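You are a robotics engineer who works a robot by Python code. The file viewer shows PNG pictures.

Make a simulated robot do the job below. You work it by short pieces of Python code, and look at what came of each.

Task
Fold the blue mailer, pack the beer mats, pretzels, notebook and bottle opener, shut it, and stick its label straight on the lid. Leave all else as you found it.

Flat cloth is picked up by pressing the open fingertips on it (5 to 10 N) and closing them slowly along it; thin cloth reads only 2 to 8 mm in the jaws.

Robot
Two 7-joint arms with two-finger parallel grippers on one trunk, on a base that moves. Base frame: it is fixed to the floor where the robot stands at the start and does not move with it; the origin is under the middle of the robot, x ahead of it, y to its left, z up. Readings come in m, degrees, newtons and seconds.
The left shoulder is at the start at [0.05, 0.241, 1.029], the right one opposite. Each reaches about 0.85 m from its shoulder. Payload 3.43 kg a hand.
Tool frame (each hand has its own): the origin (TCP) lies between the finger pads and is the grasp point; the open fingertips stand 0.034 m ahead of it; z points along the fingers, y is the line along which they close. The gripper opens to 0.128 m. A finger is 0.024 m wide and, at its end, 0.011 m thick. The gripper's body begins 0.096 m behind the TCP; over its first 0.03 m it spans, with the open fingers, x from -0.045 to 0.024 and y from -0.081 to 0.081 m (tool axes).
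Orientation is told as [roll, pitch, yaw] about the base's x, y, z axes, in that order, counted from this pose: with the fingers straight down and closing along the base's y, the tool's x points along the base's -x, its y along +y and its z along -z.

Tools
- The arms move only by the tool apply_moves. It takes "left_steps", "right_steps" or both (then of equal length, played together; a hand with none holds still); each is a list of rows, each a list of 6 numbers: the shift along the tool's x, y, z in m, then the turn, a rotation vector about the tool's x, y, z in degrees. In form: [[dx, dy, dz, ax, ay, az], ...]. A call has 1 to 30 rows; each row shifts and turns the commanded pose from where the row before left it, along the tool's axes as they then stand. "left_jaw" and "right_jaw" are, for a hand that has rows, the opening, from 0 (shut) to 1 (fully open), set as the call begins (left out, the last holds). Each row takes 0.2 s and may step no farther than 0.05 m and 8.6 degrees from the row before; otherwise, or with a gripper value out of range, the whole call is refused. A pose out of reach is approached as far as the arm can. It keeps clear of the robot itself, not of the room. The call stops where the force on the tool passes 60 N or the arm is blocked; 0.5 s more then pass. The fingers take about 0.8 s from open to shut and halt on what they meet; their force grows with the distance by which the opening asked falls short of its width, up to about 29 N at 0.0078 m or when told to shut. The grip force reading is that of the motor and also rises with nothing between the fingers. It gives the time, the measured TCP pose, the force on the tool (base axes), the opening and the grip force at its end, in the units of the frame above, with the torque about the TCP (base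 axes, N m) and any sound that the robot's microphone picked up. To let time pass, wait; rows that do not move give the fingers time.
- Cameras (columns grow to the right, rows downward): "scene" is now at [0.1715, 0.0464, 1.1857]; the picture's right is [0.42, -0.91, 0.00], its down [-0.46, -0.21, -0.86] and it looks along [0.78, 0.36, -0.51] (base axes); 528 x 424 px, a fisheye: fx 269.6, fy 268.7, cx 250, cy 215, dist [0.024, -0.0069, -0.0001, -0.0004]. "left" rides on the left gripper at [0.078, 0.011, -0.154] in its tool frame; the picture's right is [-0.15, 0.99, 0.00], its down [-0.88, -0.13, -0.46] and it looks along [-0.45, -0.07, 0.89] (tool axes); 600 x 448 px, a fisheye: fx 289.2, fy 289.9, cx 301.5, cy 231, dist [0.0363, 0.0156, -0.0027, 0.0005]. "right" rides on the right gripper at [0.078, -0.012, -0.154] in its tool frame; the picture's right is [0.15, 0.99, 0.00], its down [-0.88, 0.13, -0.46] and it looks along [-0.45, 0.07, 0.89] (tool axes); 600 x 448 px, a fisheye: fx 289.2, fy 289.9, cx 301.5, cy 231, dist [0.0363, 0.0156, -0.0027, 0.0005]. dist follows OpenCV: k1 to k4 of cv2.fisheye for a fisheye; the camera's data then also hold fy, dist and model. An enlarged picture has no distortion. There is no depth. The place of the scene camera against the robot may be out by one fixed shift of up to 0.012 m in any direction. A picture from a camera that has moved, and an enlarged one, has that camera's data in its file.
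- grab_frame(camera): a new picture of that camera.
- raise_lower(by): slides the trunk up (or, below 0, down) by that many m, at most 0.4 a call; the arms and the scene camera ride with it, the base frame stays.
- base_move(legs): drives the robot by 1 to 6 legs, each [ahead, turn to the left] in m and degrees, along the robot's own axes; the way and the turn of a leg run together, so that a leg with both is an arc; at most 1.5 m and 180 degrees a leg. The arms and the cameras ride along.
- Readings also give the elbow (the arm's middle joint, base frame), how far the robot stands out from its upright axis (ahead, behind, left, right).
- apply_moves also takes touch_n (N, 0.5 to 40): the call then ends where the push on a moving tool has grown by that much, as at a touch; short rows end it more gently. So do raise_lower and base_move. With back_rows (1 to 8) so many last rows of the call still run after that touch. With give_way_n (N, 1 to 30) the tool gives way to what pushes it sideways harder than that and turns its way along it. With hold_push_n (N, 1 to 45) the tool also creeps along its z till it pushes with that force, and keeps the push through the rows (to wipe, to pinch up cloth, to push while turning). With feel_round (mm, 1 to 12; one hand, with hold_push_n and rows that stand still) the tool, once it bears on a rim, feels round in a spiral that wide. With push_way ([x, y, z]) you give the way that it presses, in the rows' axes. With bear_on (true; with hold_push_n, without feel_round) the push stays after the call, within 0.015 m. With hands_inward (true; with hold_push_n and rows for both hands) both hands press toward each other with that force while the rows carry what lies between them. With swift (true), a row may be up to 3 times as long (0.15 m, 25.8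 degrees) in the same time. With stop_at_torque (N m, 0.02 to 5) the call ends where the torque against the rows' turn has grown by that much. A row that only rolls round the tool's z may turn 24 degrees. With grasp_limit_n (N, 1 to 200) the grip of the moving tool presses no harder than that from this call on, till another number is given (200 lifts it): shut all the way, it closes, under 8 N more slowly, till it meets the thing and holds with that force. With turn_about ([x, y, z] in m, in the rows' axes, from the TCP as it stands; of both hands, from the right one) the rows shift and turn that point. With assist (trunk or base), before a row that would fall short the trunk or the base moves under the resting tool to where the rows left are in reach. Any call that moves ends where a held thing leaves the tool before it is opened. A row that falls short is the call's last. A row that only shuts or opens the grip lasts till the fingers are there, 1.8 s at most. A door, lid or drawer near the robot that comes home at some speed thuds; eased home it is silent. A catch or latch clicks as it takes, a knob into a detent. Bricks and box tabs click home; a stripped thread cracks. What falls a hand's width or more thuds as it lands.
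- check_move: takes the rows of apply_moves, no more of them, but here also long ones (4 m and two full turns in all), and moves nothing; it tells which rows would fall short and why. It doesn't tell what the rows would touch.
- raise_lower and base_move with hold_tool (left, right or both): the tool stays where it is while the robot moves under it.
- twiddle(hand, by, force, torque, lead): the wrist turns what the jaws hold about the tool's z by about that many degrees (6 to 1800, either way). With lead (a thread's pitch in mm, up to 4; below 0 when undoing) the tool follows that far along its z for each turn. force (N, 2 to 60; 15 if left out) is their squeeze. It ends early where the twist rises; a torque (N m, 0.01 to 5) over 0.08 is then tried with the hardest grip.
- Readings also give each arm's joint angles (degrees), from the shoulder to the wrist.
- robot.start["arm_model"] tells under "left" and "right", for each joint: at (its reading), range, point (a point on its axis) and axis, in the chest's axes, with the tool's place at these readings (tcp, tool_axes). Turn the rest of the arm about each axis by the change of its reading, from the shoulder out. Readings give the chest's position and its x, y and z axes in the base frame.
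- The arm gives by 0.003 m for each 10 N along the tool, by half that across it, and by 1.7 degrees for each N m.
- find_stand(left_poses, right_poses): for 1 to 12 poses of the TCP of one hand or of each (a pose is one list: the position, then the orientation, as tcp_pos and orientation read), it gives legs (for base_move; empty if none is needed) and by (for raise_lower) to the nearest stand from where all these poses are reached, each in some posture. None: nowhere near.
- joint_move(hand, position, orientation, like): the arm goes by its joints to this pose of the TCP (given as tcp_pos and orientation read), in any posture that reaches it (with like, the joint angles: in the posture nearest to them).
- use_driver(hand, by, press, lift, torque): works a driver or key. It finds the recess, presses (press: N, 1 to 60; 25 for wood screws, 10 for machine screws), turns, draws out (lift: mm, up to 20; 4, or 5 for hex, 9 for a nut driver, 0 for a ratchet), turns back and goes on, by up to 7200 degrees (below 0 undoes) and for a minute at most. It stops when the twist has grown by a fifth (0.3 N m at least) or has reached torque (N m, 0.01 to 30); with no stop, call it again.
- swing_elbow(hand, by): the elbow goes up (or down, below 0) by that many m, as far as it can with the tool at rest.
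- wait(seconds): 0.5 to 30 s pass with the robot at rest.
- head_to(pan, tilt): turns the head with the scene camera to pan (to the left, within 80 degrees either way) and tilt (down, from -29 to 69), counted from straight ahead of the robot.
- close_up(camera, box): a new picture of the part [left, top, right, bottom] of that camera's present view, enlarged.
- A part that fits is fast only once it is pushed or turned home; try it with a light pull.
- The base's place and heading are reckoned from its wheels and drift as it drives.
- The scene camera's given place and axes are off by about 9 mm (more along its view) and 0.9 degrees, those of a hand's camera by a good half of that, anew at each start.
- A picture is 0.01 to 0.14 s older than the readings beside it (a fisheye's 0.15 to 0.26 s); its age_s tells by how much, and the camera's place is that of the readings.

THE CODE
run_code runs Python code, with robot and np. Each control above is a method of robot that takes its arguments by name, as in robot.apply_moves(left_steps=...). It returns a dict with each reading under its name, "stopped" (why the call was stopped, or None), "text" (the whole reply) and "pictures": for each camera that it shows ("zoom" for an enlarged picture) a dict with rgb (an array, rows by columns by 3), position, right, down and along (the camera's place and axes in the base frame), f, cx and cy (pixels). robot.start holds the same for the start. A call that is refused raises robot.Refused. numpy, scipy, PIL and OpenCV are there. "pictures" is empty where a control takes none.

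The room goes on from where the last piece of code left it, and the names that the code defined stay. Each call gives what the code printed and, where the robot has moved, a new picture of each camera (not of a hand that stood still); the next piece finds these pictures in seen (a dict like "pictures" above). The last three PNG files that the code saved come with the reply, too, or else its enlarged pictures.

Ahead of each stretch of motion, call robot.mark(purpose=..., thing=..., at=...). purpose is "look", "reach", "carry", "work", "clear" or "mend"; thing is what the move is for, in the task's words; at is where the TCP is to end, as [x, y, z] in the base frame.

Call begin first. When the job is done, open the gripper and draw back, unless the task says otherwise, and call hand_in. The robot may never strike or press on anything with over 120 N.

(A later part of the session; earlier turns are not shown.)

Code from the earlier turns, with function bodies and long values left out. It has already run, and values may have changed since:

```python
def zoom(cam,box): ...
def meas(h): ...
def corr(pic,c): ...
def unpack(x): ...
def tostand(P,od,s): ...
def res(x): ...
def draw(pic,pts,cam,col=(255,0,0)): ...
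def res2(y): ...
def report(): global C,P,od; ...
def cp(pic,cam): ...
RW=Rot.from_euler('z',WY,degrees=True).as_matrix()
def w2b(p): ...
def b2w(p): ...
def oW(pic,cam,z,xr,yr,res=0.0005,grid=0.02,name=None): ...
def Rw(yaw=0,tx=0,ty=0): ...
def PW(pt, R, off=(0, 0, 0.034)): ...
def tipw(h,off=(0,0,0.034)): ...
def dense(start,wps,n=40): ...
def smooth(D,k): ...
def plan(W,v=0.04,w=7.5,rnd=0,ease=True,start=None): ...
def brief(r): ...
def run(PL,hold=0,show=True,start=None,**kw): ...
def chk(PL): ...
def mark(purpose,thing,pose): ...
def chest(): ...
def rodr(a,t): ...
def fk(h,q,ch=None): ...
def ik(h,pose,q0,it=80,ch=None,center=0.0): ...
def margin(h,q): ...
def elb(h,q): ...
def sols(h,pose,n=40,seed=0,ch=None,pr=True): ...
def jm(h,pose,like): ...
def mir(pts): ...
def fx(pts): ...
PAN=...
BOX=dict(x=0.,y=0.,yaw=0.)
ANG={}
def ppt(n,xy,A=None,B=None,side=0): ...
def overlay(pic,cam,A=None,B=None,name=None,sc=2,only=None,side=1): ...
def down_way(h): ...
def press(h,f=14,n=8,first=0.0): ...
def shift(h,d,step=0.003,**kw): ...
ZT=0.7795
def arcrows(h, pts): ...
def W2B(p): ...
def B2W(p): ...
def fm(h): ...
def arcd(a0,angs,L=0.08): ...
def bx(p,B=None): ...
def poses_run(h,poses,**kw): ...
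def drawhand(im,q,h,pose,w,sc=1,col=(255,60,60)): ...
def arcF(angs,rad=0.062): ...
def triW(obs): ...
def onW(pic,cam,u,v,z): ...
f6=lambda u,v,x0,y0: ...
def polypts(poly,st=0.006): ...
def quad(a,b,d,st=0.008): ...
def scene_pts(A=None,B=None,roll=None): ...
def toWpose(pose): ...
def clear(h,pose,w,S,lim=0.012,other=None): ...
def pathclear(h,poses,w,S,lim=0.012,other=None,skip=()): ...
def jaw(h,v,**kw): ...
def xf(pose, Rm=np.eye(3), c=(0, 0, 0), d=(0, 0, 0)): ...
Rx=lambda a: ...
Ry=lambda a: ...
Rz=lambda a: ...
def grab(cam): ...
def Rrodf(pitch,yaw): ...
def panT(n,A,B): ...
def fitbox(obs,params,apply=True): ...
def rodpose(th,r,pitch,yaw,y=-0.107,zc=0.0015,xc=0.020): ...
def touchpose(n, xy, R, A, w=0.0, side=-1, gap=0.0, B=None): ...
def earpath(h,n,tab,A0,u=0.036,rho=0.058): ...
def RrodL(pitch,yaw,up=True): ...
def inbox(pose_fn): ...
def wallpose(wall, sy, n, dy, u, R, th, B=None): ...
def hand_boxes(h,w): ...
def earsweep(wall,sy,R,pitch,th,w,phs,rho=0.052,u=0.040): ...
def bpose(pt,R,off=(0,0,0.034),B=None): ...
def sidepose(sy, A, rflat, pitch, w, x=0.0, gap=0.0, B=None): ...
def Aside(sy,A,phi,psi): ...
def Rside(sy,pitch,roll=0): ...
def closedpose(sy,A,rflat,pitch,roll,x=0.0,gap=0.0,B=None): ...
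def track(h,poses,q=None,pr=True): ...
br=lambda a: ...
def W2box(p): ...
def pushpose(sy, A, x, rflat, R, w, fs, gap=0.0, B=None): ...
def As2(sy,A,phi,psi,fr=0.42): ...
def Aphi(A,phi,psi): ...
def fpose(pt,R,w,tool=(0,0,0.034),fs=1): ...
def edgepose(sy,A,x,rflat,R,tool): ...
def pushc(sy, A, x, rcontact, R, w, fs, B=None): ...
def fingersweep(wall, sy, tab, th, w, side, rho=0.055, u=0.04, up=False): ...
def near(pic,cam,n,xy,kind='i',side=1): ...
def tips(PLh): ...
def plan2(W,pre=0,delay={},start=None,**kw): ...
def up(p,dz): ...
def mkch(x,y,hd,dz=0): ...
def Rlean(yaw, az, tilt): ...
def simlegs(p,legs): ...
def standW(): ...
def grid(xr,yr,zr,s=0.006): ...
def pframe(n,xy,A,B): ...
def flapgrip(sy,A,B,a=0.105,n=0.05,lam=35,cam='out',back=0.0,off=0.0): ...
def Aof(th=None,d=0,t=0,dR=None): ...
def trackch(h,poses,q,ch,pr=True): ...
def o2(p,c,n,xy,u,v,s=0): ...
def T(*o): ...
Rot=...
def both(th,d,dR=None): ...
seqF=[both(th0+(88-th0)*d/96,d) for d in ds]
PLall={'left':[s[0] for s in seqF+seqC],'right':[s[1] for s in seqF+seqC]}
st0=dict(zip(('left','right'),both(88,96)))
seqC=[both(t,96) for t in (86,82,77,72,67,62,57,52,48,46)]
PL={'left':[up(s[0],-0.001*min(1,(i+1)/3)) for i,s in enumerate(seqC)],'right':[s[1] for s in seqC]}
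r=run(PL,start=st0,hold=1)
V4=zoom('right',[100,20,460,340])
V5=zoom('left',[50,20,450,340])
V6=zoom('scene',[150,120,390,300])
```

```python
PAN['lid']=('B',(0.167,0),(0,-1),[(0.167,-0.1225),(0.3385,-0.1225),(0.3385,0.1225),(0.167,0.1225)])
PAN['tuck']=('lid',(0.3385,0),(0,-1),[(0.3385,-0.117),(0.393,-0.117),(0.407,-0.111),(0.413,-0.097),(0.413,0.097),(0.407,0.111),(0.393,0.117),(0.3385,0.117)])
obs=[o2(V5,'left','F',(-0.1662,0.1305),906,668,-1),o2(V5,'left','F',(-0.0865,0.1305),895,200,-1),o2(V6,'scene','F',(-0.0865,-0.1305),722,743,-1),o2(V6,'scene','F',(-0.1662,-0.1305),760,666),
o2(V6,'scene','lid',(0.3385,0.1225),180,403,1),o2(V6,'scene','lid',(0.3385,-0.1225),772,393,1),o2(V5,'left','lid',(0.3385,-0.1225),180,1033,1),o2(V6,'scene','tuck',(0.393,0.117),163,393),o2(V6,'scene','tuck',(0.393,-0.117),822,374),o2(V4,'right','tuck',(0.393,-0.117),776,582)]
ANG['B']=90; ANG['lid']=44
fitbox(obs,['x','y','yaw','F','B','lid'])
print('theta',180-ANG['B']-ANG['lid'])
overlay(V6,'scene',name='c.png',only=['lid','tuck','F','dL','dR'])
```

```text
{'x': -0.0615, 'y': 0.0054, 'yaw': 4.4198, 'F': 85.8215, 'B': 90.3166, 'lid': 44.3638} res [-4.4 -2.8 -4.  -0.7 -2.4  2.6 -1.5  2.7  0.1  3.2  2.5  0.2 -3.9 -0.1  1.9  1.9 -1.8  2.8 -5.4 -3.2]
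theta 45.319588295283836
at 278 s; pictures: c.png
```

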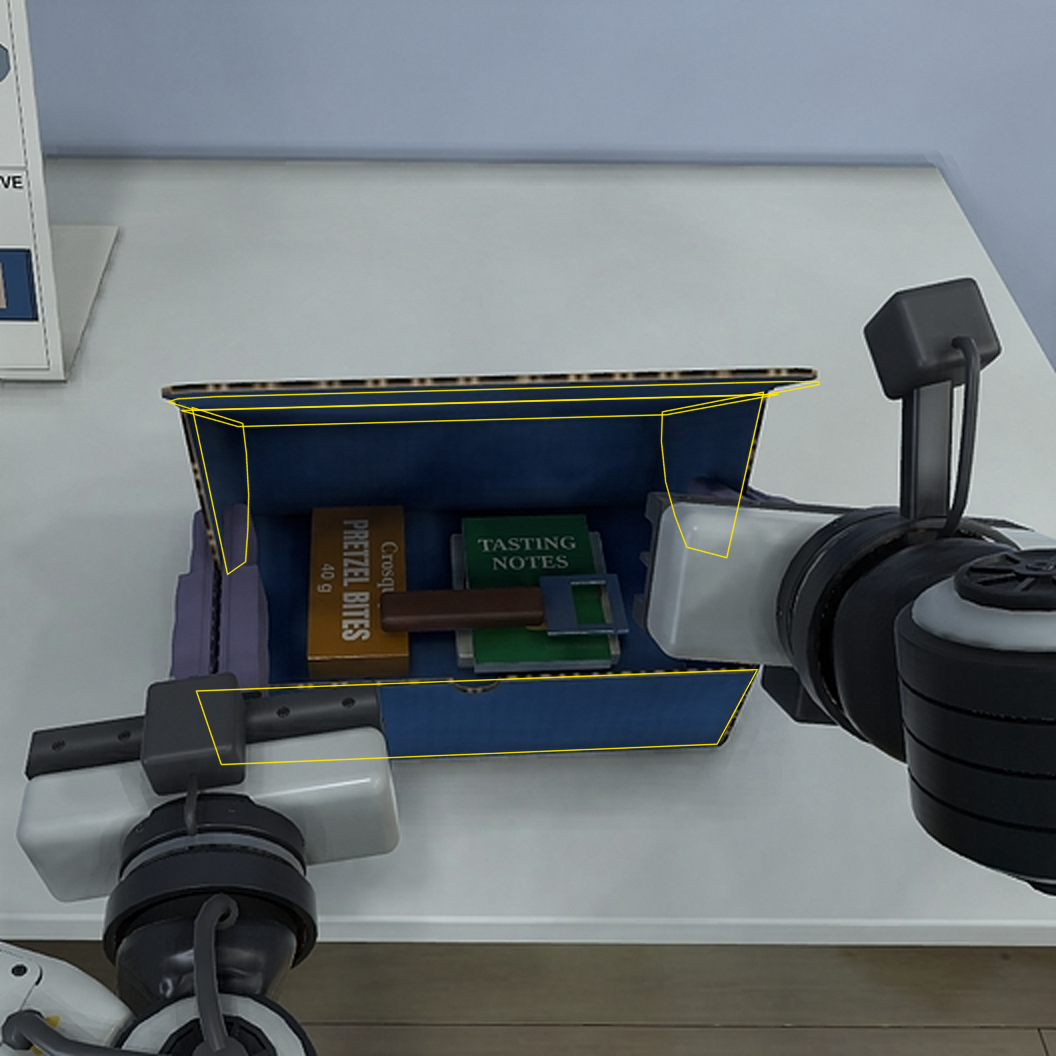

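```python
TH=180-ANG['B']-ANG['lid']
def shiftW(p,d): return (p[0]+RW@np.array(d,float),p[1])
def tipof(p): return np.array(b2w(p[0]+p[1][:,2]*0.034))-np.array([0,0,ZT])
def Rbox(lean,yaw=-90): return Rlean(BOX['yaw']+yaw,BOX['yaw'],lean)   # lean>0: top away from robot
def fingerpose(pt,R,w,which,dz=0):
    # pose whose front (which=-1) or rear (+1) fingertip inner edge is at W point pt; closing axis along box x
    ycl=RW.T@R[:,1]; ex=Rz(BOX['yaw'])[:,0]
    if ycl@ex<0: ycl=-ycl
    return PW(np.array(pt)-which*w/2*ycl,R)
YS=0.0; RHO=0.046; WV=0.064
def tuckpose(th,ph,lean=0,rho=RHO,w=WV,gap=0):
    A=Aof(th,96,ph); o,ex,ey,nz=pframe('tuck',(0.3385+rho,YS),A,BOX); out=-nz
    R=Rbox(lean); c=o+out*(0.0015+gap)
    ycl=RW.T@R[:,1]; ycl=ycl*np.sign(ycl@Rz(BOX['yaw'])[:,0])
    s=min(0,(-ycl*0.009)@out)     # outer tip corner dips into the panel when the slope rises toward the robot
    return fingerpose(c-s*out,R,w,-1)
for ph in (0,20,45,70,90,100,105):
    P=tuckpose(TH,ph); print(ph,tipof(P),clear('right',P,WV,scene_pts(Aof(TH,96,ph)),lim=0.02), clear('left',meas('left'),0.003,{'tuck':scene_pts(Aof(TH,96,ph))['tuck']},lim=0.03))
m=meas('right'); Sx=scene_pts(Aof(TH,90,0))
def rotb(p,deg):  # rotate about box y through the fingertip
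    ax=RW@Rz(BOX['yaw'])[:,1]; Rm=Rot.from_rotvec(ax*np.radians(deg)).as_matrix(); t=p[0]+p[1][:,2]*0.034
    return (t+Rm@(p[0]-t),Rm@p[1])
w1=rotb((m[0]-m[1][:,2]*0.05-m[1][:,0]*0.008,m[1]),8)
w2=rotb(shiftW(w1,(0.0,-0.085,0.01)),16)
hov=tuckpose(TH,0,gap=0.012)
w3=PW(tipof(hov)+np.array([0.005,-0.19,0.0]),Rbox(-8,-135))
w4=PW(tipof(hov)+np.array([0.0,-0.10,0.045]),Rbox(0,-105))
w5=PW(tipof(hov)+np.array([0.0,-0.01,0.025]),Rbox(0,-90))
PL=plan({'right':[w1,w2,w3,w4,w5,hov]},v=0.035,w=8,rnd=8)
chk(PL); print(tips(PL['right']))
pathclear('right',PL['right'][:3],0.025,Sx,lim=0.02); pathclear('right',PL['right'][3:],WV,Sx,lim=0.025); track('right',PL['right'][::2])
```

```text
0 [-0.0906  0.0032 22.9005] {'base': (-22.4191, 'tip+'), 'F': (-22.4973, 'tip-'), 'B': (-22.484, 'tip+'), 'lid': (-22.6107, 'tip-'), 'tuck': (-22.6582, 'tip-'), 'eBL': (-22.455, 'tip+'), 'eFL': (-22.459, 'tip-'), 'dL': (-22.538, 'tip+'), 'oL': (-22.4593, 'tip-'), 'tL': (-22.4632, 'tip+'), 'iL': (-22.4632, 'tip+'), 'eBR': (-22.455, 'tip+'), 'eFR': (-22.459, 'tip-'), 'dR': (-22.538, 'tip+'), 'oR': (-22.4593, 'tip-'), 'tR': (-22.4632, 'tip+'), 'iR': (-22.4632, 'tip+')} {'tuck': (0.0012, 'wrist')}
20 [-0.1032  0.0022 22.8867] {'base': (-22.4328, 'tip-'), 'F': (-22.5121, 'tip-'), 'B': (-22.4905, 'tip+'), 'lid': (-22.6249, 'tip+'), 'tuck': (-22.6581, 'tip-'), 'eBL': (-22.4647, 'tip+'), 'eFL': (-22.47, 'tip-'), 'dL': (-22.5451, 'tip+'), 'oL': (-22.4701, 'tip-'), 'tL': (-22.4742, 'tip-'), 'iL': (-22.4742, 'tip-'), 'eBR': (-22.4647, 'tip+'), 'eFR': (-22.47, 'tip-'), 'dR': (-22.5451, 'tip+'), 'oR': (-22.4701, 'tip-'), 'tR': (-22.4742, 'tip-'), 'iR': (-22.4742, 'tip-')} {'tuck': (0.0019, 'wrist')}
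45 [-0.1098  0.0017 22.864 ] {'base': (-22.4555, 'tip-'), 'F': (-22.535, 'tip-'), 'B': (-22.5058, 'tip+'), 'lid': (-22.6456, 'tip+'), 'tuck': (-22.6583, 'tip-'), 'eBL': (-22.4809, 'tip+'), 'eFL': (-22.4872, 'tip-'), 'dL': (-22.5499, 'tip+'), 'oL': (-22.4871, 'tip+'), 'tL': (-22.4915, 'tip-'), 'iL': (-22.4915, 'tip-'), 'eBR': (-22.4809, 'tip+'), 'eFR': (-22.4872, 'tip-'), 'dR': (-22.5499, 'tip+'), 'oR': (-22.4871, 'tip+'), 'tR': (-22.4915, 'tip-'), 'iR': (-22.4915, 'tip-')} {'tuck': (0.0026, 'wrist')}
70 [-0.1063  0.002  22.8444] {'base': (-22.4752, 'tip+'), 'F': (-22.5546, 'tip-'), 'B': (-22.5235, 'tip+'), 'lid': (-22.657, 'tip+'), 'tuck': (-22.6582, 'tip-'), 'eBL': (-22.4953, 'tip+'), 'eFL': (-22.501, 'tip-'), 'dL': (-22.551, 'tip+'), 'oL': (-22.5006, 'tip+'), 'tL': (-22.5054, 'tip-'), 'iL': (-22.5054, 'tip-'), 'eBR': (-22.4953, 'tip+'), 'eFR': (-22.501, 'tip-'), 'dR': (-22.5511, 'tip+'), 'oR': (-22.5006, 'tip+'), 'tR': (-22.5054, 'tip-'), 'iR': (-22.5054, 'tip-')} {'tuck': (-0.0285, 'wrist')}
90 [-0.0976  0.0026 22.831 ] {'base': (-22.4886, 'tip-'), 'F': (-22.5672, 'tip-'), 'B': (-22.5393, 'tip+'), 'lid': (-22.6587, 'tip+'), 'tuck': (-22.6582, 'tip-'), 'eBL': (-22.5056, 'tip+'), 'eFL': (-22.5098, 'tip-'), 'dL': (-22.5523, 'tip-'), 'oL': (-22.509, 'tip+'), 'tL': (-22.5141, 'tip-'), 'iL': (-22.5141, 'tip-'), 'eBR': (-22.5056, 'tip+'), 'eFR': (-22.5098, 'tip-'), 'dR': (-22.5523, 'tip-'), 'oR': (-22.509, 'tip+'), 'tR': (-22.5141, 'tip-'), 'iR': (-22.5141, 'tip-')} {'tuck': (-0.0493, 'wrist')}
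100 [-0.0917  0.0031 22.8256] {'base': (-22.494, 'tip-'), 'F': (-22.5714, 'tip-'), 'B': (-22.5473, 'tip+'), 'lid': (-22.6598, 'tip+'), 'tuck': (-22.6582, 'tip-'), 'eBL': (-22.5097, 'tip+'), 'eFL': (-22.5131, 'tip-'), 'dL': (-22.554, 'tip-'), 'oL': (-22.5122, 'tip+'), 'tL': (-22.5174, 'tip-'), 'iL': (-22.5174, 'tip-'), 'eBR': (-22.5097, 'tip+'), 'eFR': (-22.5131, 'tip-'), 'dR': (-22.554, 'tip-'), 'oR': (-22.5122, 'tip+'), 'tR': (-22.5174, 'tip-'), 'iR': (-22.5174, 'tip-')} {'tuck': (-0.0575, 'wrist')}
105 [-0.0884  0.0033 22.8233] {'base': (-22.4963, 'tip-'), 'F': (-22.5729, 'tip-'), 'B': (-22.5512, 'tip+'), 'lid': (-22.6579, 'tip+'), 'tuck': (-22.6582, 'tip-'), 'eBL': (-22.5114, 'tip+'), 'eFL': (-22.5144, 'tip-'), 'dL': (-22.5547, 'tip-'), 'oL': (-22.5135, 'tip+'), 'tL': (-22.5188, 'tip+'), 'iL': (-22.5188, 'tip+'), 'eBR': (-22.5114, 'tip+'), 'eFR': (-22.5144, 'tip-'), 'dR': (-22.5547, 'tip-'), 'oR': (-22.5135, 'tip+'), 'tR': (-22.5188, 'tip+'), 'iR': (-22.5188, 'tip+')} {'tuck': (-0.0609, 'wrist')}
Traceback (most recent call last):
  File "code180", line 30, in <module>
    chk(PL); print(tips(PL['right']))
    ~~~^^^^
  File "code21", line 61, in chk
    print(n,'rows:',robot.check_move(**{h+'_steps':rows_from(*meas(h),[PL[h][i] for i in idx]) for h in PL})['text'])
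                    ~~~~~~~~~~~~~~~~^^^^^^^^^^^^^^^^^^^^^^^^^^^^^^^^^^^^^^^^^^^^^^^^^^^^^^^^^^^^^^^^^^^^^^^^
Refused: row 7 goes too far
at 278 s; pictures: scene
```

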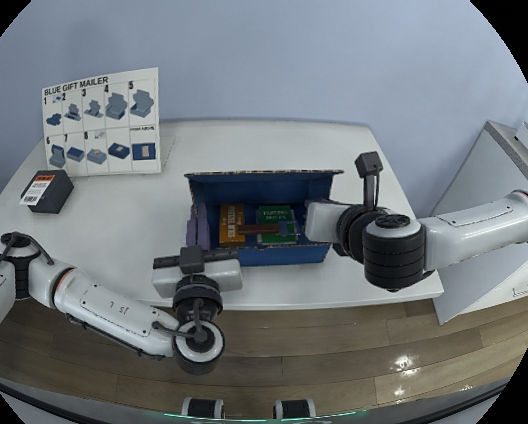

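```python
TH=0.0028
import types
def gl(co):
    s=set(co.co_names)
    for c_ in co.co_consts:
        if isinstance(c_,types.CodeType): s|=gl(c_)
    return s
used=set()
for n_ in 'zoom grab br cp proj onW triW w2b b2w W2B B2W W2box bx meas tipw Rw PW interp plan dense smooth chk run rows_from mark upd brief fk ik sols track ppt panT fitbox overlay scene_pts clear pathclear chest corr'.split():
    if n_ in globals(): used|=gl(globals()[n_].__code__)
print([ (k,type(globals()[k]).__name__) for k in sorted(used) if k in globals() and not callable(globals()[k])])
print(ppt('base',(0,0)))
TL=180-ANG['B']-ANG['lid']
for ph in (0,20,45,70,90,100,105):
    P=tuckpose(TL,ph); print(ph,tipof(P),clear('right',P,WV,scene_pts(Aof(TL,96,ph)),lim=0.02), clear('left',meas('left'),0.003,{'tuck':scene_pts(Aof(TL,96,ph))['tuck']},lim=0.03))
Sx=scene_pts(Aof(TL,90,0))
hov=tuckpose(TL,0,gap=0.012)
w3=PW(tipof(hov)+np.array([0.005,-0.19,0.0]),Rbox(-8,-135))
w4=PW(tipof(hov)+np.array([0.0,-0.10,0.045]),Rbox(0,-105))
w5=PW(tipof(hov)+np.array([0.0,-0.01,0.025]),Rbox(0,-90))
PL=plan({'right':[w1,w2,w3,w4,w5,hov]},v=0.035,w=8,rnd=8)
chk(PL); print(tips(PL['right']))
pathclear('right',PL['right'][:3],0.025,Sx,lim=0.02); pathclear('right',PL['right'][3:],WV,Sx,lim=0.025); track('right',PL['right'][::2])
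```

```text
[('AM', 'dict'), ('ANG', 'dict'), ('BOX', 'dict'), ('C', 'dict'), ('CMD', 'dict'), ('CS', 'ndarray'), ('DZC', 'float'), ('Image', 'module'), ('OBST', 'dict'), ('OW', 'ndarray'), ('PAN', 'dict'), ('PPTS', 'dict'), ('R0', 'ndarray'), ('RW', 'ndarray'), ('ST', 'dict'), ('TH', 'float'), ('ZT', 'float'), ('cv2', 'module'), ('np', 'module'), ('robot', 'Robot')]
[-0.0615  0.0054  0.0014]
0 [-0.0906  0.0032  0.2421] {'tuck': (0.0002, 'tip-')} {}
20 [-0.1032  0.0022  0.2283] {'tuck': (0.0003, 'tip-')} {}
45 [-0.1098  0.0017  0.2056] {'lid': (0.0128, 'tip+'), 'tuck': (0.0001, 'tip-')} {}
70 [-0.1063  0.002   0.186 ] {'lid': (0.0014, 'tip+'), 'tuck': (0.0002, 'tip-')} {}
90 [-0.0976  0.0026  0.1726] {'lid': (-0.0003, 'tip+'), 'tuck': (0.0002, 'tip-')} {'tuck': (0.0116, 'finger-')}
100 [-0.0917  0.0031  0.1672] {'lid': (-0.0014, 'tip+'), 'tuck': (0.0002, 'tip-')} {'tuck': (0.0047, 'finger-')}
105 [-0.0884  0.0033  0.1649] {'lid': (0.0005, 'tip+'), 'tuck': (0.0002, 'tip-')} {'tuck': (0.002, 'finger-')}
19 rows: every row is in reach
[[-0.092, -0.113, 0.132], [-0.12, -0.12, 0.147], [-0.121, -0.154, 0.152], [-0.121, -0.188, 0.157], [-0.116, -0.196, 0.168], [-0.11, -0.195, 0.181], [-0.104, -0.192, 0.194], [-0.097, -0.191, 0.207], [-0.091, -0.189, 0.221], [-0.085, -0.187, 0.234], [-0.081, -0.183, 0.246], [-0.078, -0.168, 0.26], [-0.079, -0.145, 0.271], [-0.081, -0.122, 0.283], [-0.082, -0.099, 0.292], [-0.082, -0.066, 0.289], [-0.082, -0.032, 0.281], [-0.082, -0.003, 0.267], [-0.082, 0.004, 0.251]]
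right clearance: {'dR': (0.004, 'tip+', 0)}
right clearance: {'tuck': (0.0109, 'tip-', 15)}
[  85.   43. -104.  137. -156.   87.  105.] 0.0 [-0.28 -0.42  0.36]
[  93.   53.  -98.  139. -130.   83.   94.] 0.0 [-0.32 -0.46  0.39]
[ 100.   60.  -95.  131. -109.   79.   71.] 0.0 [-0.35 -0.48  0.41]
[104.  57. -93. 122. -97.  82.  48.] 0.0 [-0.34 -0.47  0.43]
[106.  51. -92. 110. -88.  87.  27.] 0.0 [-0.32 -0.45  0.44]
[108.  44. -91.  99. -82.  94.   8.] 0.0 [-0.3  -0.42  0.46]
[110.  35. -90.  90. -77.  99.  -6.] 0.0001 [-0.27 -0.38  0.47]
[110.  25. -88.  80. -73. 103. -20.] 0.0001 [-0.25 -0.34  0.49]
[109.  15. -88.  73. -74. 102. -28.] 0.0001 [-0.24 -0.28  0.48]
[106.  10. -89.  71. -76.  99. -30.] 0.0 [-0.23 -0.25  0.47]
at 278 s; pictures: scene
```

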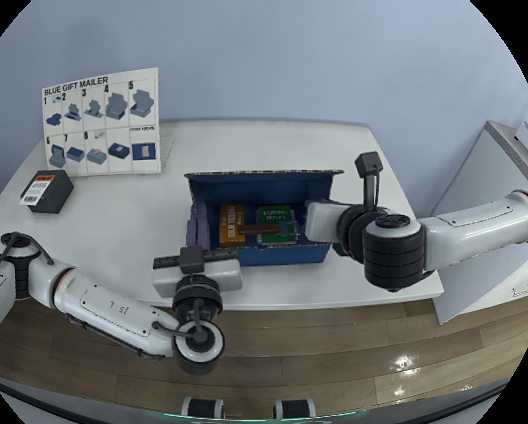

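```python
w1=rotb((m[0]-m[1][:,2]*0.052-m[1][:,0]*0.006,m[1]),8)
mark('clear','blue mailer: right dust flap',w1)
r=run(plan2({'right':[w1]},pre=2,v=0.02),right_jaw=0.2)
w5=PW(tipof(hov)+np.array([0.0,-0.01,0.034]),Rbox(0,-90))
PL=plan({'right':[w2,w3,w4,w5,hov]},v=0.035,w=8,rnd=8)
pathclear('right',PL['right'],WV,Sx,lim=0.02)
if r['stopped'] is None:
    mark('reach','blue mailer: tuck flap',hov)
    r=run(PL,right_jaw=WV/0.128)
print(r['left_moment'])
V4=zoom('right',[100,20,480,360]); V5=zoom('left',[50,20,450,340]); V6=zoom('scene',[150,120,390,300])
ANG.update(dR=88)
overlay(V4,'right',name='a.png',only=['lid','dR','tuck','F'],side=-1); overlay(V5,'left',name='b.png',only=['lid','dL','F','dR','tuck'],side=0); overlay(V6,'scene',name='c.png',only=['lid','tuck','F','dR'])
```

```text
t=280.0 stopped=None
 left tip [-0.0923  0.1197  0.1157] z-axis [ 0.98  0.13 -0.13] F [-0.6  1.6  3.2] w 0.0023 grip 28.5 q [55.8, 24.7, -109.2, 120.1, -32.6, -109.7, 108.0]
 right tip [-0.1228 -0.1129  0.1515] z-axis [ 0.7   0.04 -0.71] F [-0.4  0.4 -0.1] w 0.0250 grip 0.1 q [88.1, 43.0, -98.4, 140.8, -142.5, 90.9, 103.0]
  | right joints allow a turn about the tool's z of: [100.0, -310.0]
right clearance: {'dR': (0.0118, 'tip-', 1), 'tuck': (0.0109, 'tip-', 17)}
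t=284.0 stopped=None
 left tip [-0.0924  0.1198  0.1156] z-axis [ 0.98  0.13 -0.13] F [0.3 1.1 3. ] w 0.0023 grip 29.4 q [55.8, 24.8, -109.1, 120.2, -32.6, -109.7, 107.9]
 right tip [-0.0814  0.0041  0.252 ] z-axis [ 0. -0. -1.] F [-0.2 -0.3  0.6] w 0.0640 grip 0.1 q [106.8, 9.4, -89.4, 71.1, -75.4, 98.4, -30.2]
  | right joints allow a turn about the tool's z of: [210.0, -140.0]
[-0.08, -0.21, -0.13]
at 284 s; pictures: scene, right, a.png, b.png, c.png
```

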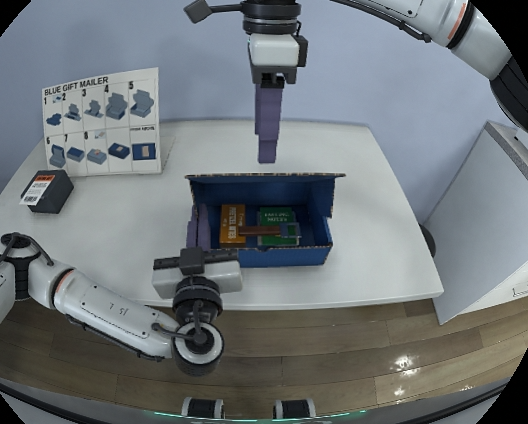

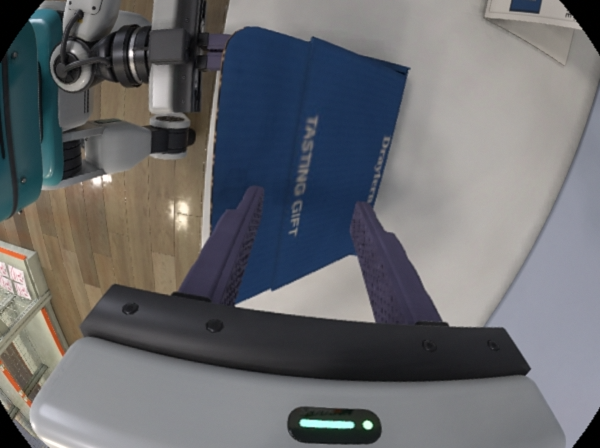

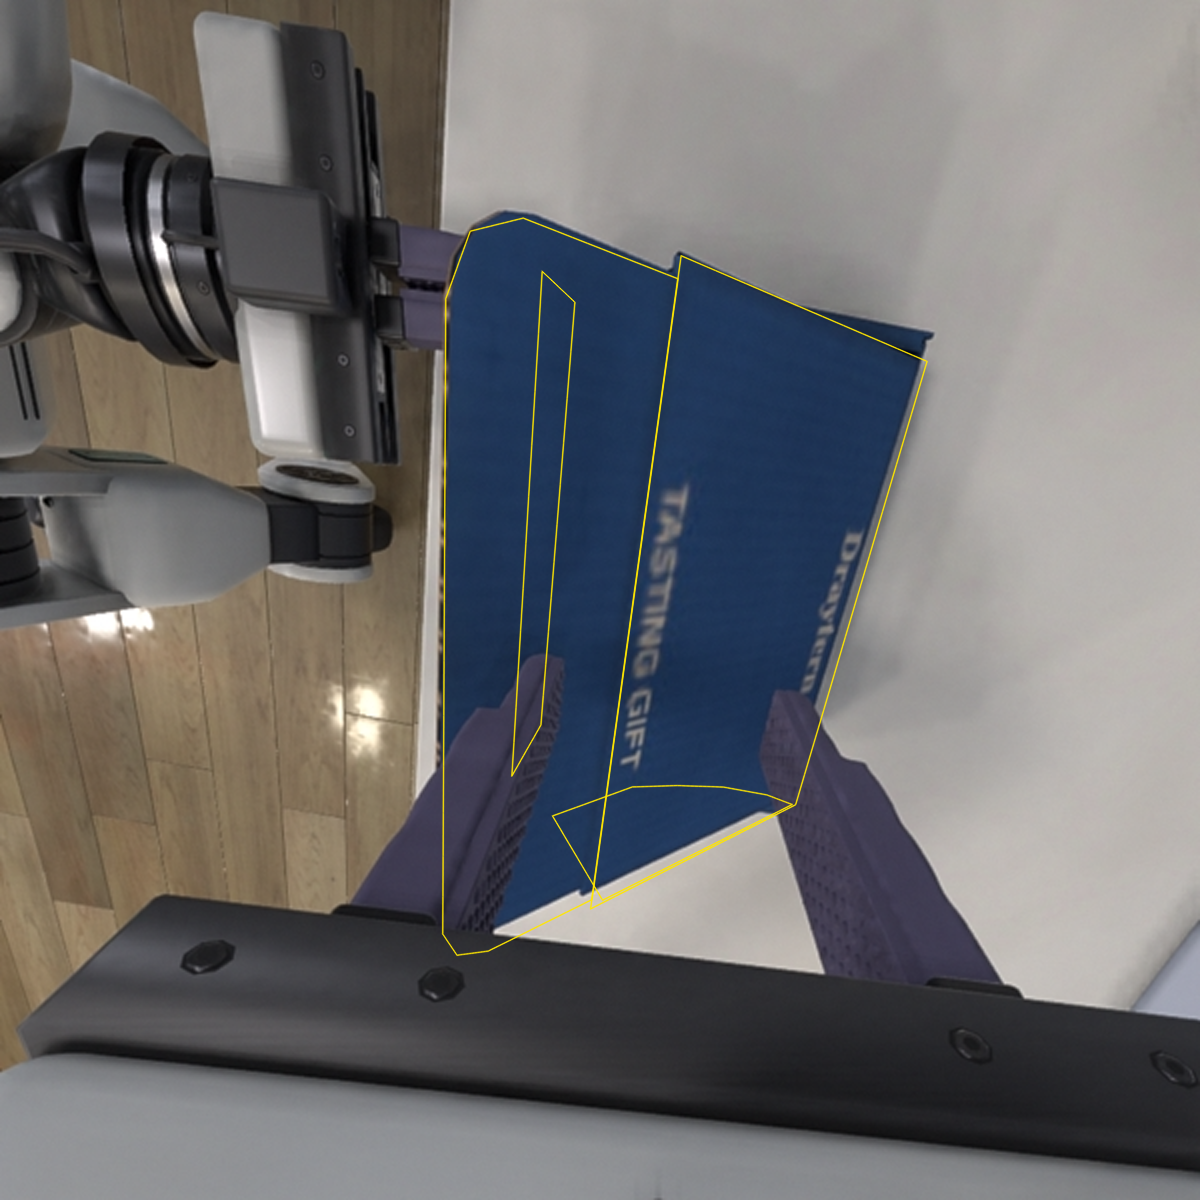

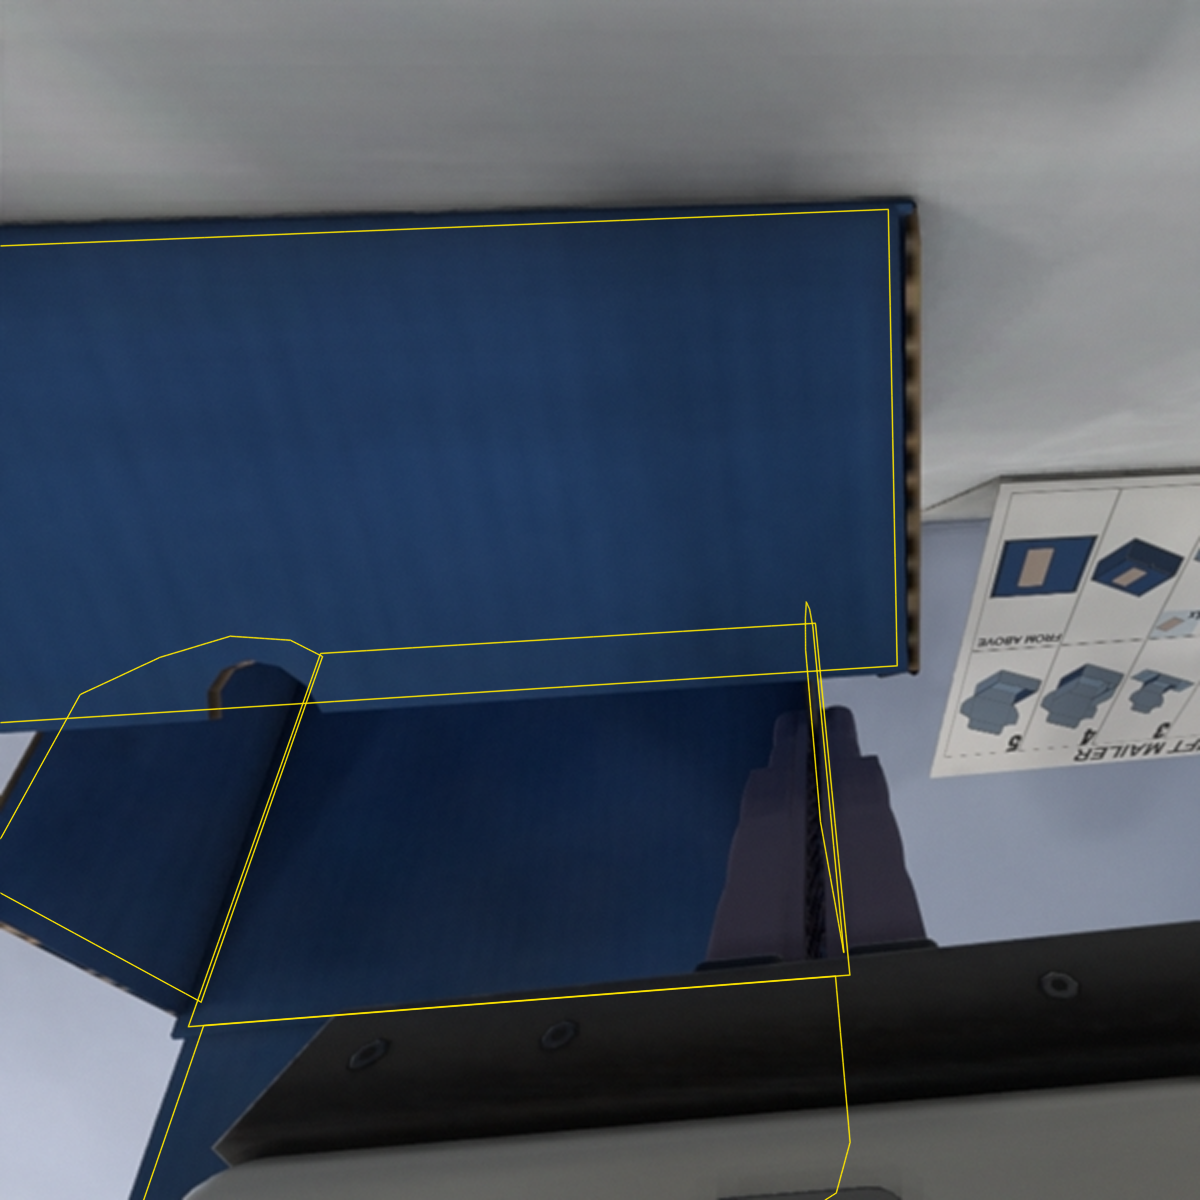

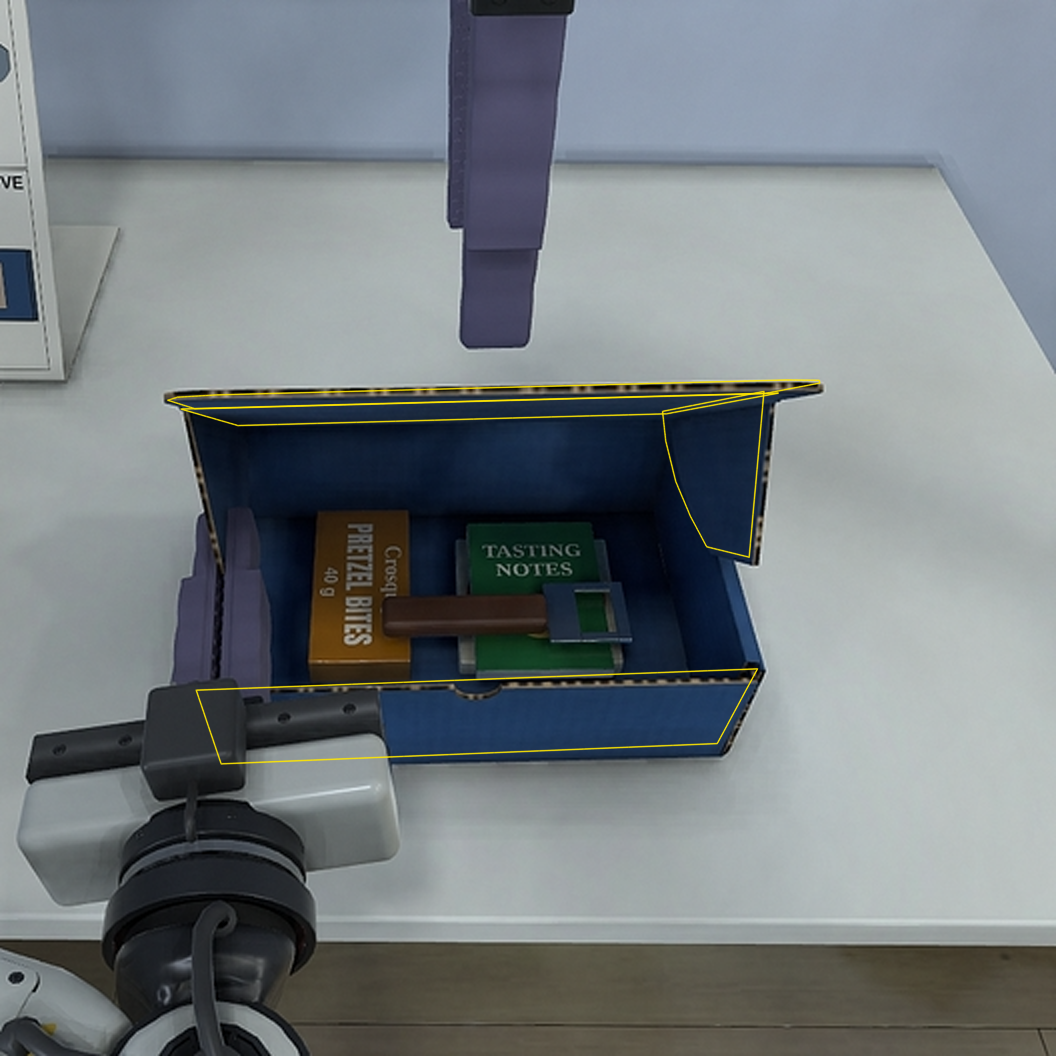

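```python
obs=[o2(V5,'left','F',(-0.1662,0.1305),912,672,-1),o2(V5,'left','F',(-0.0865,0.1305),902,203,-1),o2(V6,'scene','F',(-0.0865,-0.1305),724,753,-1),o2(V6,'scene','F',(-0.1662,-0.1305),762,676),
o2(V6,'scene','lid',(0.3385,0.1225),182,407,1),o2(V6,'scene','lid',(0.3385,-0.1225),777,398,1),o2(V5,'left','lid',(0.3385,-0.1225),173,1036,1),o2(V6,'scene','tuck',(0.393,0.117),165,398),o2(V6,'scene','tuck',(0.393,-0.117),823,386),
o2(V4,'right','lid',(0.3385,0.1225),680,252,-1),o2(V4,'right','lid',(0.3385,-0.1225),582,895,-1),o2(V4,'right','tuck',(0.393,0.117),507,210,-1),o2(V4,'right','oL',(0.0875,0.213),935,334,-1)]
fitbox(obs,['x','y','yaw','F','B','lid'])
TL=180-ANG['B']-ANG['lid']; print(TL)
phs=[0,6,14,24,35,46,57,68,78,87,94,99]
PL={'right':[tuckpose(TL,p) for p in phs]}
print(tips(PL['right']),tipw('right'))
for p in (80,90,99): print(p,clear('right',tuckpose(TL,p),WV,scene_pts(Aof(TL,96,p,88)),lim=0.02))
```

```text
{'x': -0.0635, 'y': 0.0057, 'yaw': 3.7621, 'F': 84.5668, 'B': 91.1705, 'lid': 43.5269} res [-2.7 -3.4 -2.4 -1.3 -3.9  0.2 -2.6  2.1 -2.2  2.1  0.6  0.9  0.2 -0.7 -1.3  0.6 -2.1  0.4 -2.8 -0.9 -1.1  5.1  3.8 -0.5 -0.9 -0.3]
45.30257673424706
[[-0.094, 0.004, 0.242], [-0.098, 0.003, 0.238], [-0.103, 0.003, 0.233], [-0.108, 0.003, 0.225], [-0.112, 0.003, 0.215], [-0.113, 0.002, 0.205], [-0.112, 0.002, 0.196], [-0.11, 0.003, 0.187], [-0.107, 0.003, 0.18], [-0.103, 0.003, 0.174], [-0.099, 0.003, 0.17], [-0.096, 0.004, 0.168]] [-0.0814  0.0041  0.252 ]
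80 {'lid': (0.0004, 'tip+'), 'tuck': (0.0002, 'tip-')}
90 {'lid': (-0.0003, 'tip+'), 'tuck': (0.0002, 'tip-')}
99 {'lid': (-0.001, 'tip+'), 'tuck': (0.0002, 'tip-')}
at 284 s; pictures: none, as the robot has not moved
```

```python
PL={'right':[tuckpose(TL,p,lean=-2*min(1,p/60)) for p in phs]}
mark('work','blue mailer: fold tuck flap',PL['right'][-1])
r=run(PL,hold=2)
print(r['left_moment'],r['right_moment'],r.get('right_mean force'))
ANG.update(tuck=99)
V4=zoom('right',[100,20,480,360]); V5=zoom('left',[50,20,450,340]); V6=zoom('scene',[150,120,390,300])
overlay(V4,'right',name='a.png',only=['lid','tuck','F'],side=-1); overlay(V5,'left',name='b.png',only=['lid','F','tuck'],side=-1); overlay(V6,'scene',name='c.png',only=['lid','tuck','F'],side=-1)
```

```text
t=286.9 stopped=None
 left tip [-0.0916  0.1208  0.1134] z-axis [ 0.98  0.13 -0.13] F [-0.4  0.  -2.2] w 0.0023 grip 29.2 q [55.9, 25.0, -109.2, 120.1, -32.4, -109.4, 107.7]
 right tip [-0.0939  0.0034  0.1695] z-axis [ 0.03  0.   -1.  ] F [-0.6 -0.2  7. ] w 0.0649 grip 1.7 q [99.9, 13.0, -93.4, 82.3, -81.8, 89.5, -24.0]
  | right joints allow a turn about the tool's z of: [200.0, -140.0]
[-0.02, -0.18, -0.1] [0.02, 0.11, -0.01] [-1.05, 0.23, 6.95]
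at 287 s; pictures: scene, right, left, a.png, b.png, c.png
```

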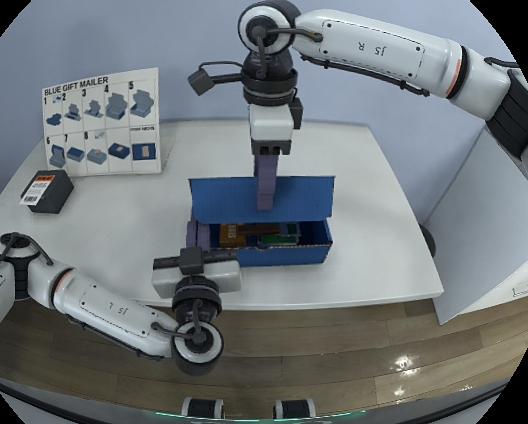

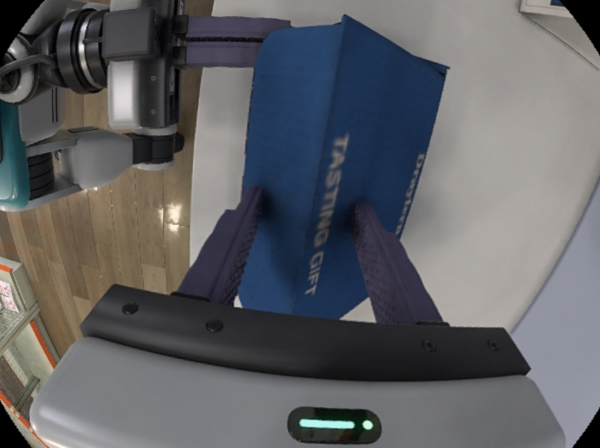

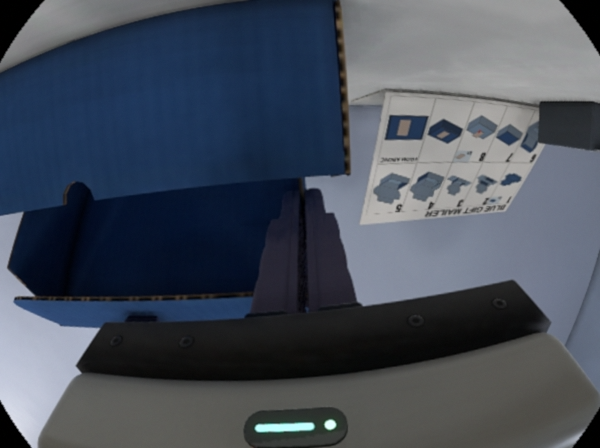

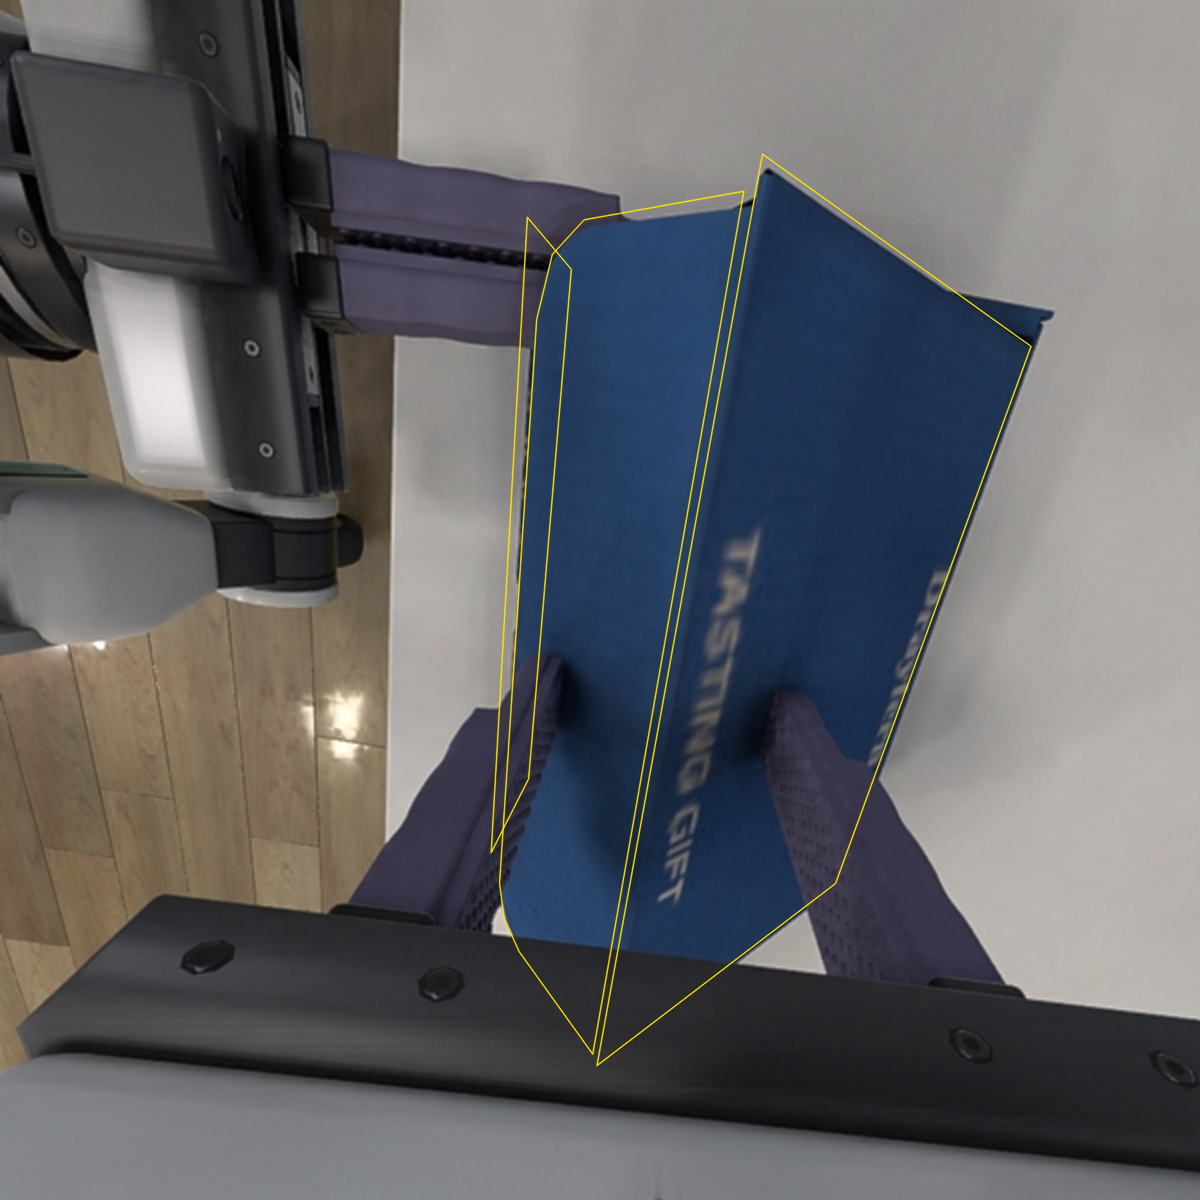

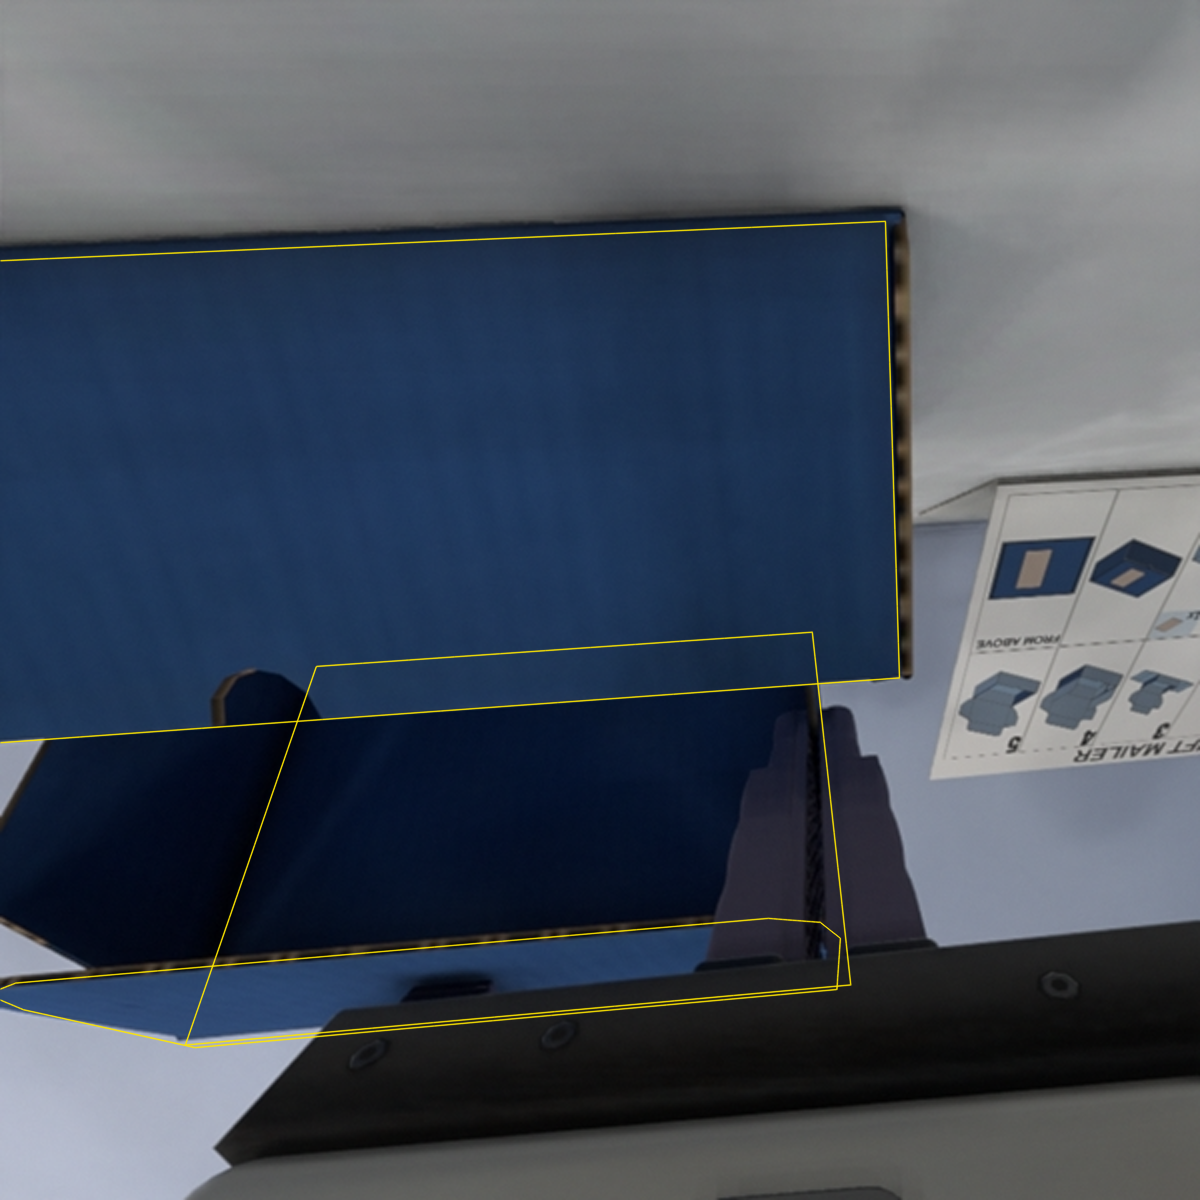

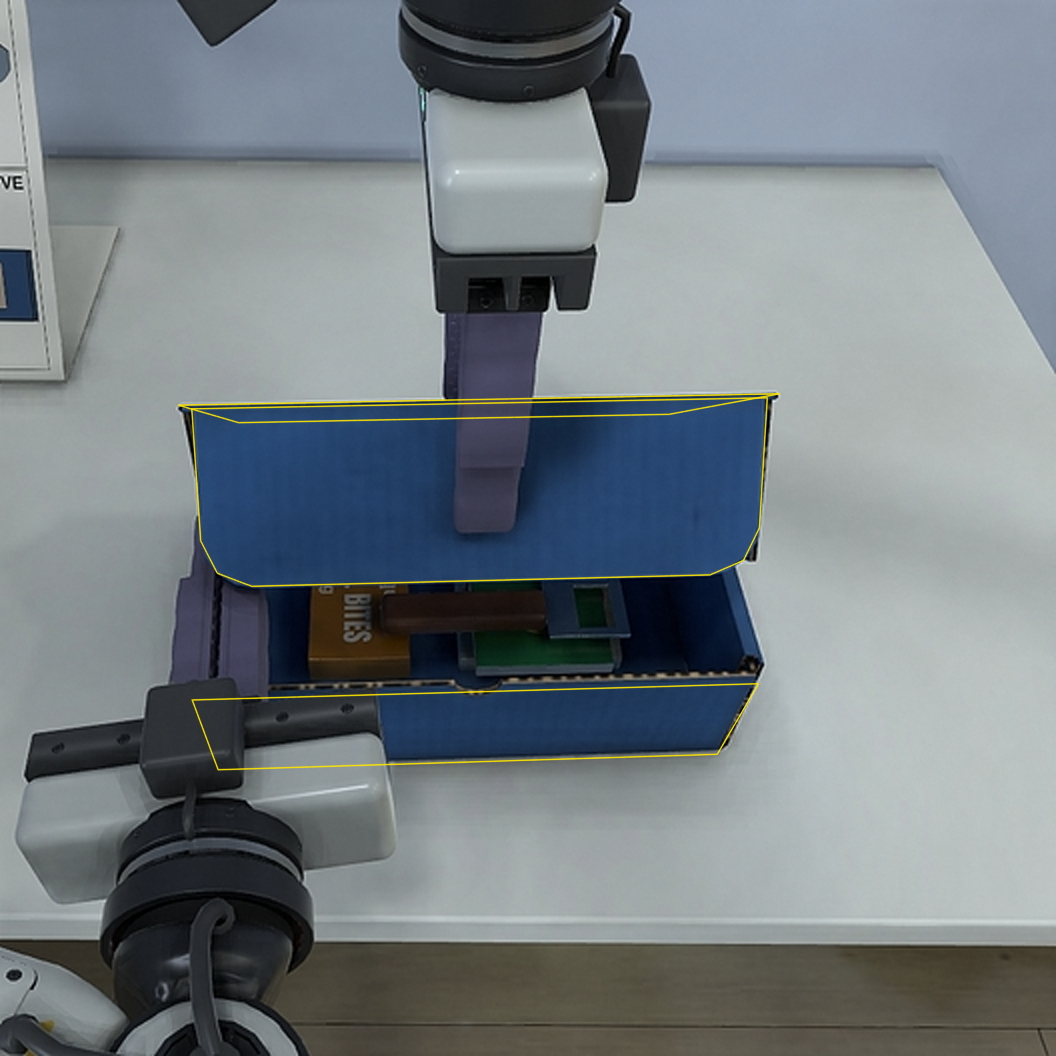

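```python
ml=meas('left')
def rotz_tip(p,deg):
    Rm=Rz(deg); t=p[0]+p[1][:,2]*0.034
    return (t+Rm@(p[0]-t),Rm@p[1])
l1=rotz_tip((ml[0]-ml[1][:,2]*0.052+np.array([0,0,-0.002]),ml[1]),-6)
l2=rotz_tip(shiftW(l1,(-0.005,0.07,0.0)),-14)
PLl=plan2({'left':[l1,l2]},pre=2,v=0.02,rnd=4)
chk(PLl); Sx=scene_pts(Aof(TL,89,99,88)); pathclear('left',PLl['left'][3:],0.02,Sx,lim=0.015); track('left',PLl['left'][2:]); print(tips(PLl['left']))
for p in PLl['left'][2:]: print(np.round(b2w(p[0]-p[1][:,2]*0.236),3),end=' ')
```

```text
10 rows: every row is in reach
left clearance: {'tuck': (0.0086, 'finger-', 0), 'dL': (0.0009, 'tip+', 1)}
[  56.   25. -110.  122.  -34. -110.  108.] 0.0 [-0.3   0.38  0.22]
[  55.   26. -113.  125.  -36. -111.  107.] 0.0 [-0.31  0.38  0.21]
[  55.   27. -115.  128.  -38. -112.  107.] 0.0 [-0.31  0.38  0.21]
[  57.   32. -119.  131.  -41. -108.  108.] 0.0 [-0.32  0.41  0.23]
[  59.   38. -122.  134.  -44. -103.  111.] 0.0 [-0.33  0.44  0.24]
[  62.   45. -126.  136.  -47.  -97.  114.] 0.0 [-0.34  0.46  0.26]
[  65.   51. -130.  137.  -51.  -89.  117.] 0.0 [-0.36  0.49  0.29]
[  67.   55. -132.  137.  -53.  -85.  119.] 0.0 [-0.37  0.5   0.3 ]
[[-0.092, 0.121, 0.113], [-0.092, 0.121, 0.113], [-0.101, 0.12, 0.114], [-0.118, 0.117, 0.116], [-0.136, 0.115, 0.118], [-0.143, 0.127, 0.118], [-0.144, 0.143, 0.118], [-0.146, 0.16, 0.118], [-0.147, 0.176, 0.118], [-0.148, 0.184, 0.118]]
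[-0.366  0.089  0.93 ] [-0.385  0.096  0.932] [-0.404  0.103  0.934] [-0.411  0.131  0.934] [-0.411  0.163  0.934] [-0.411  0.194  0.934] [-0.41   0.225  0.934] [-0.409  0.241  0.934]
at 287 s; pictures: scene
```

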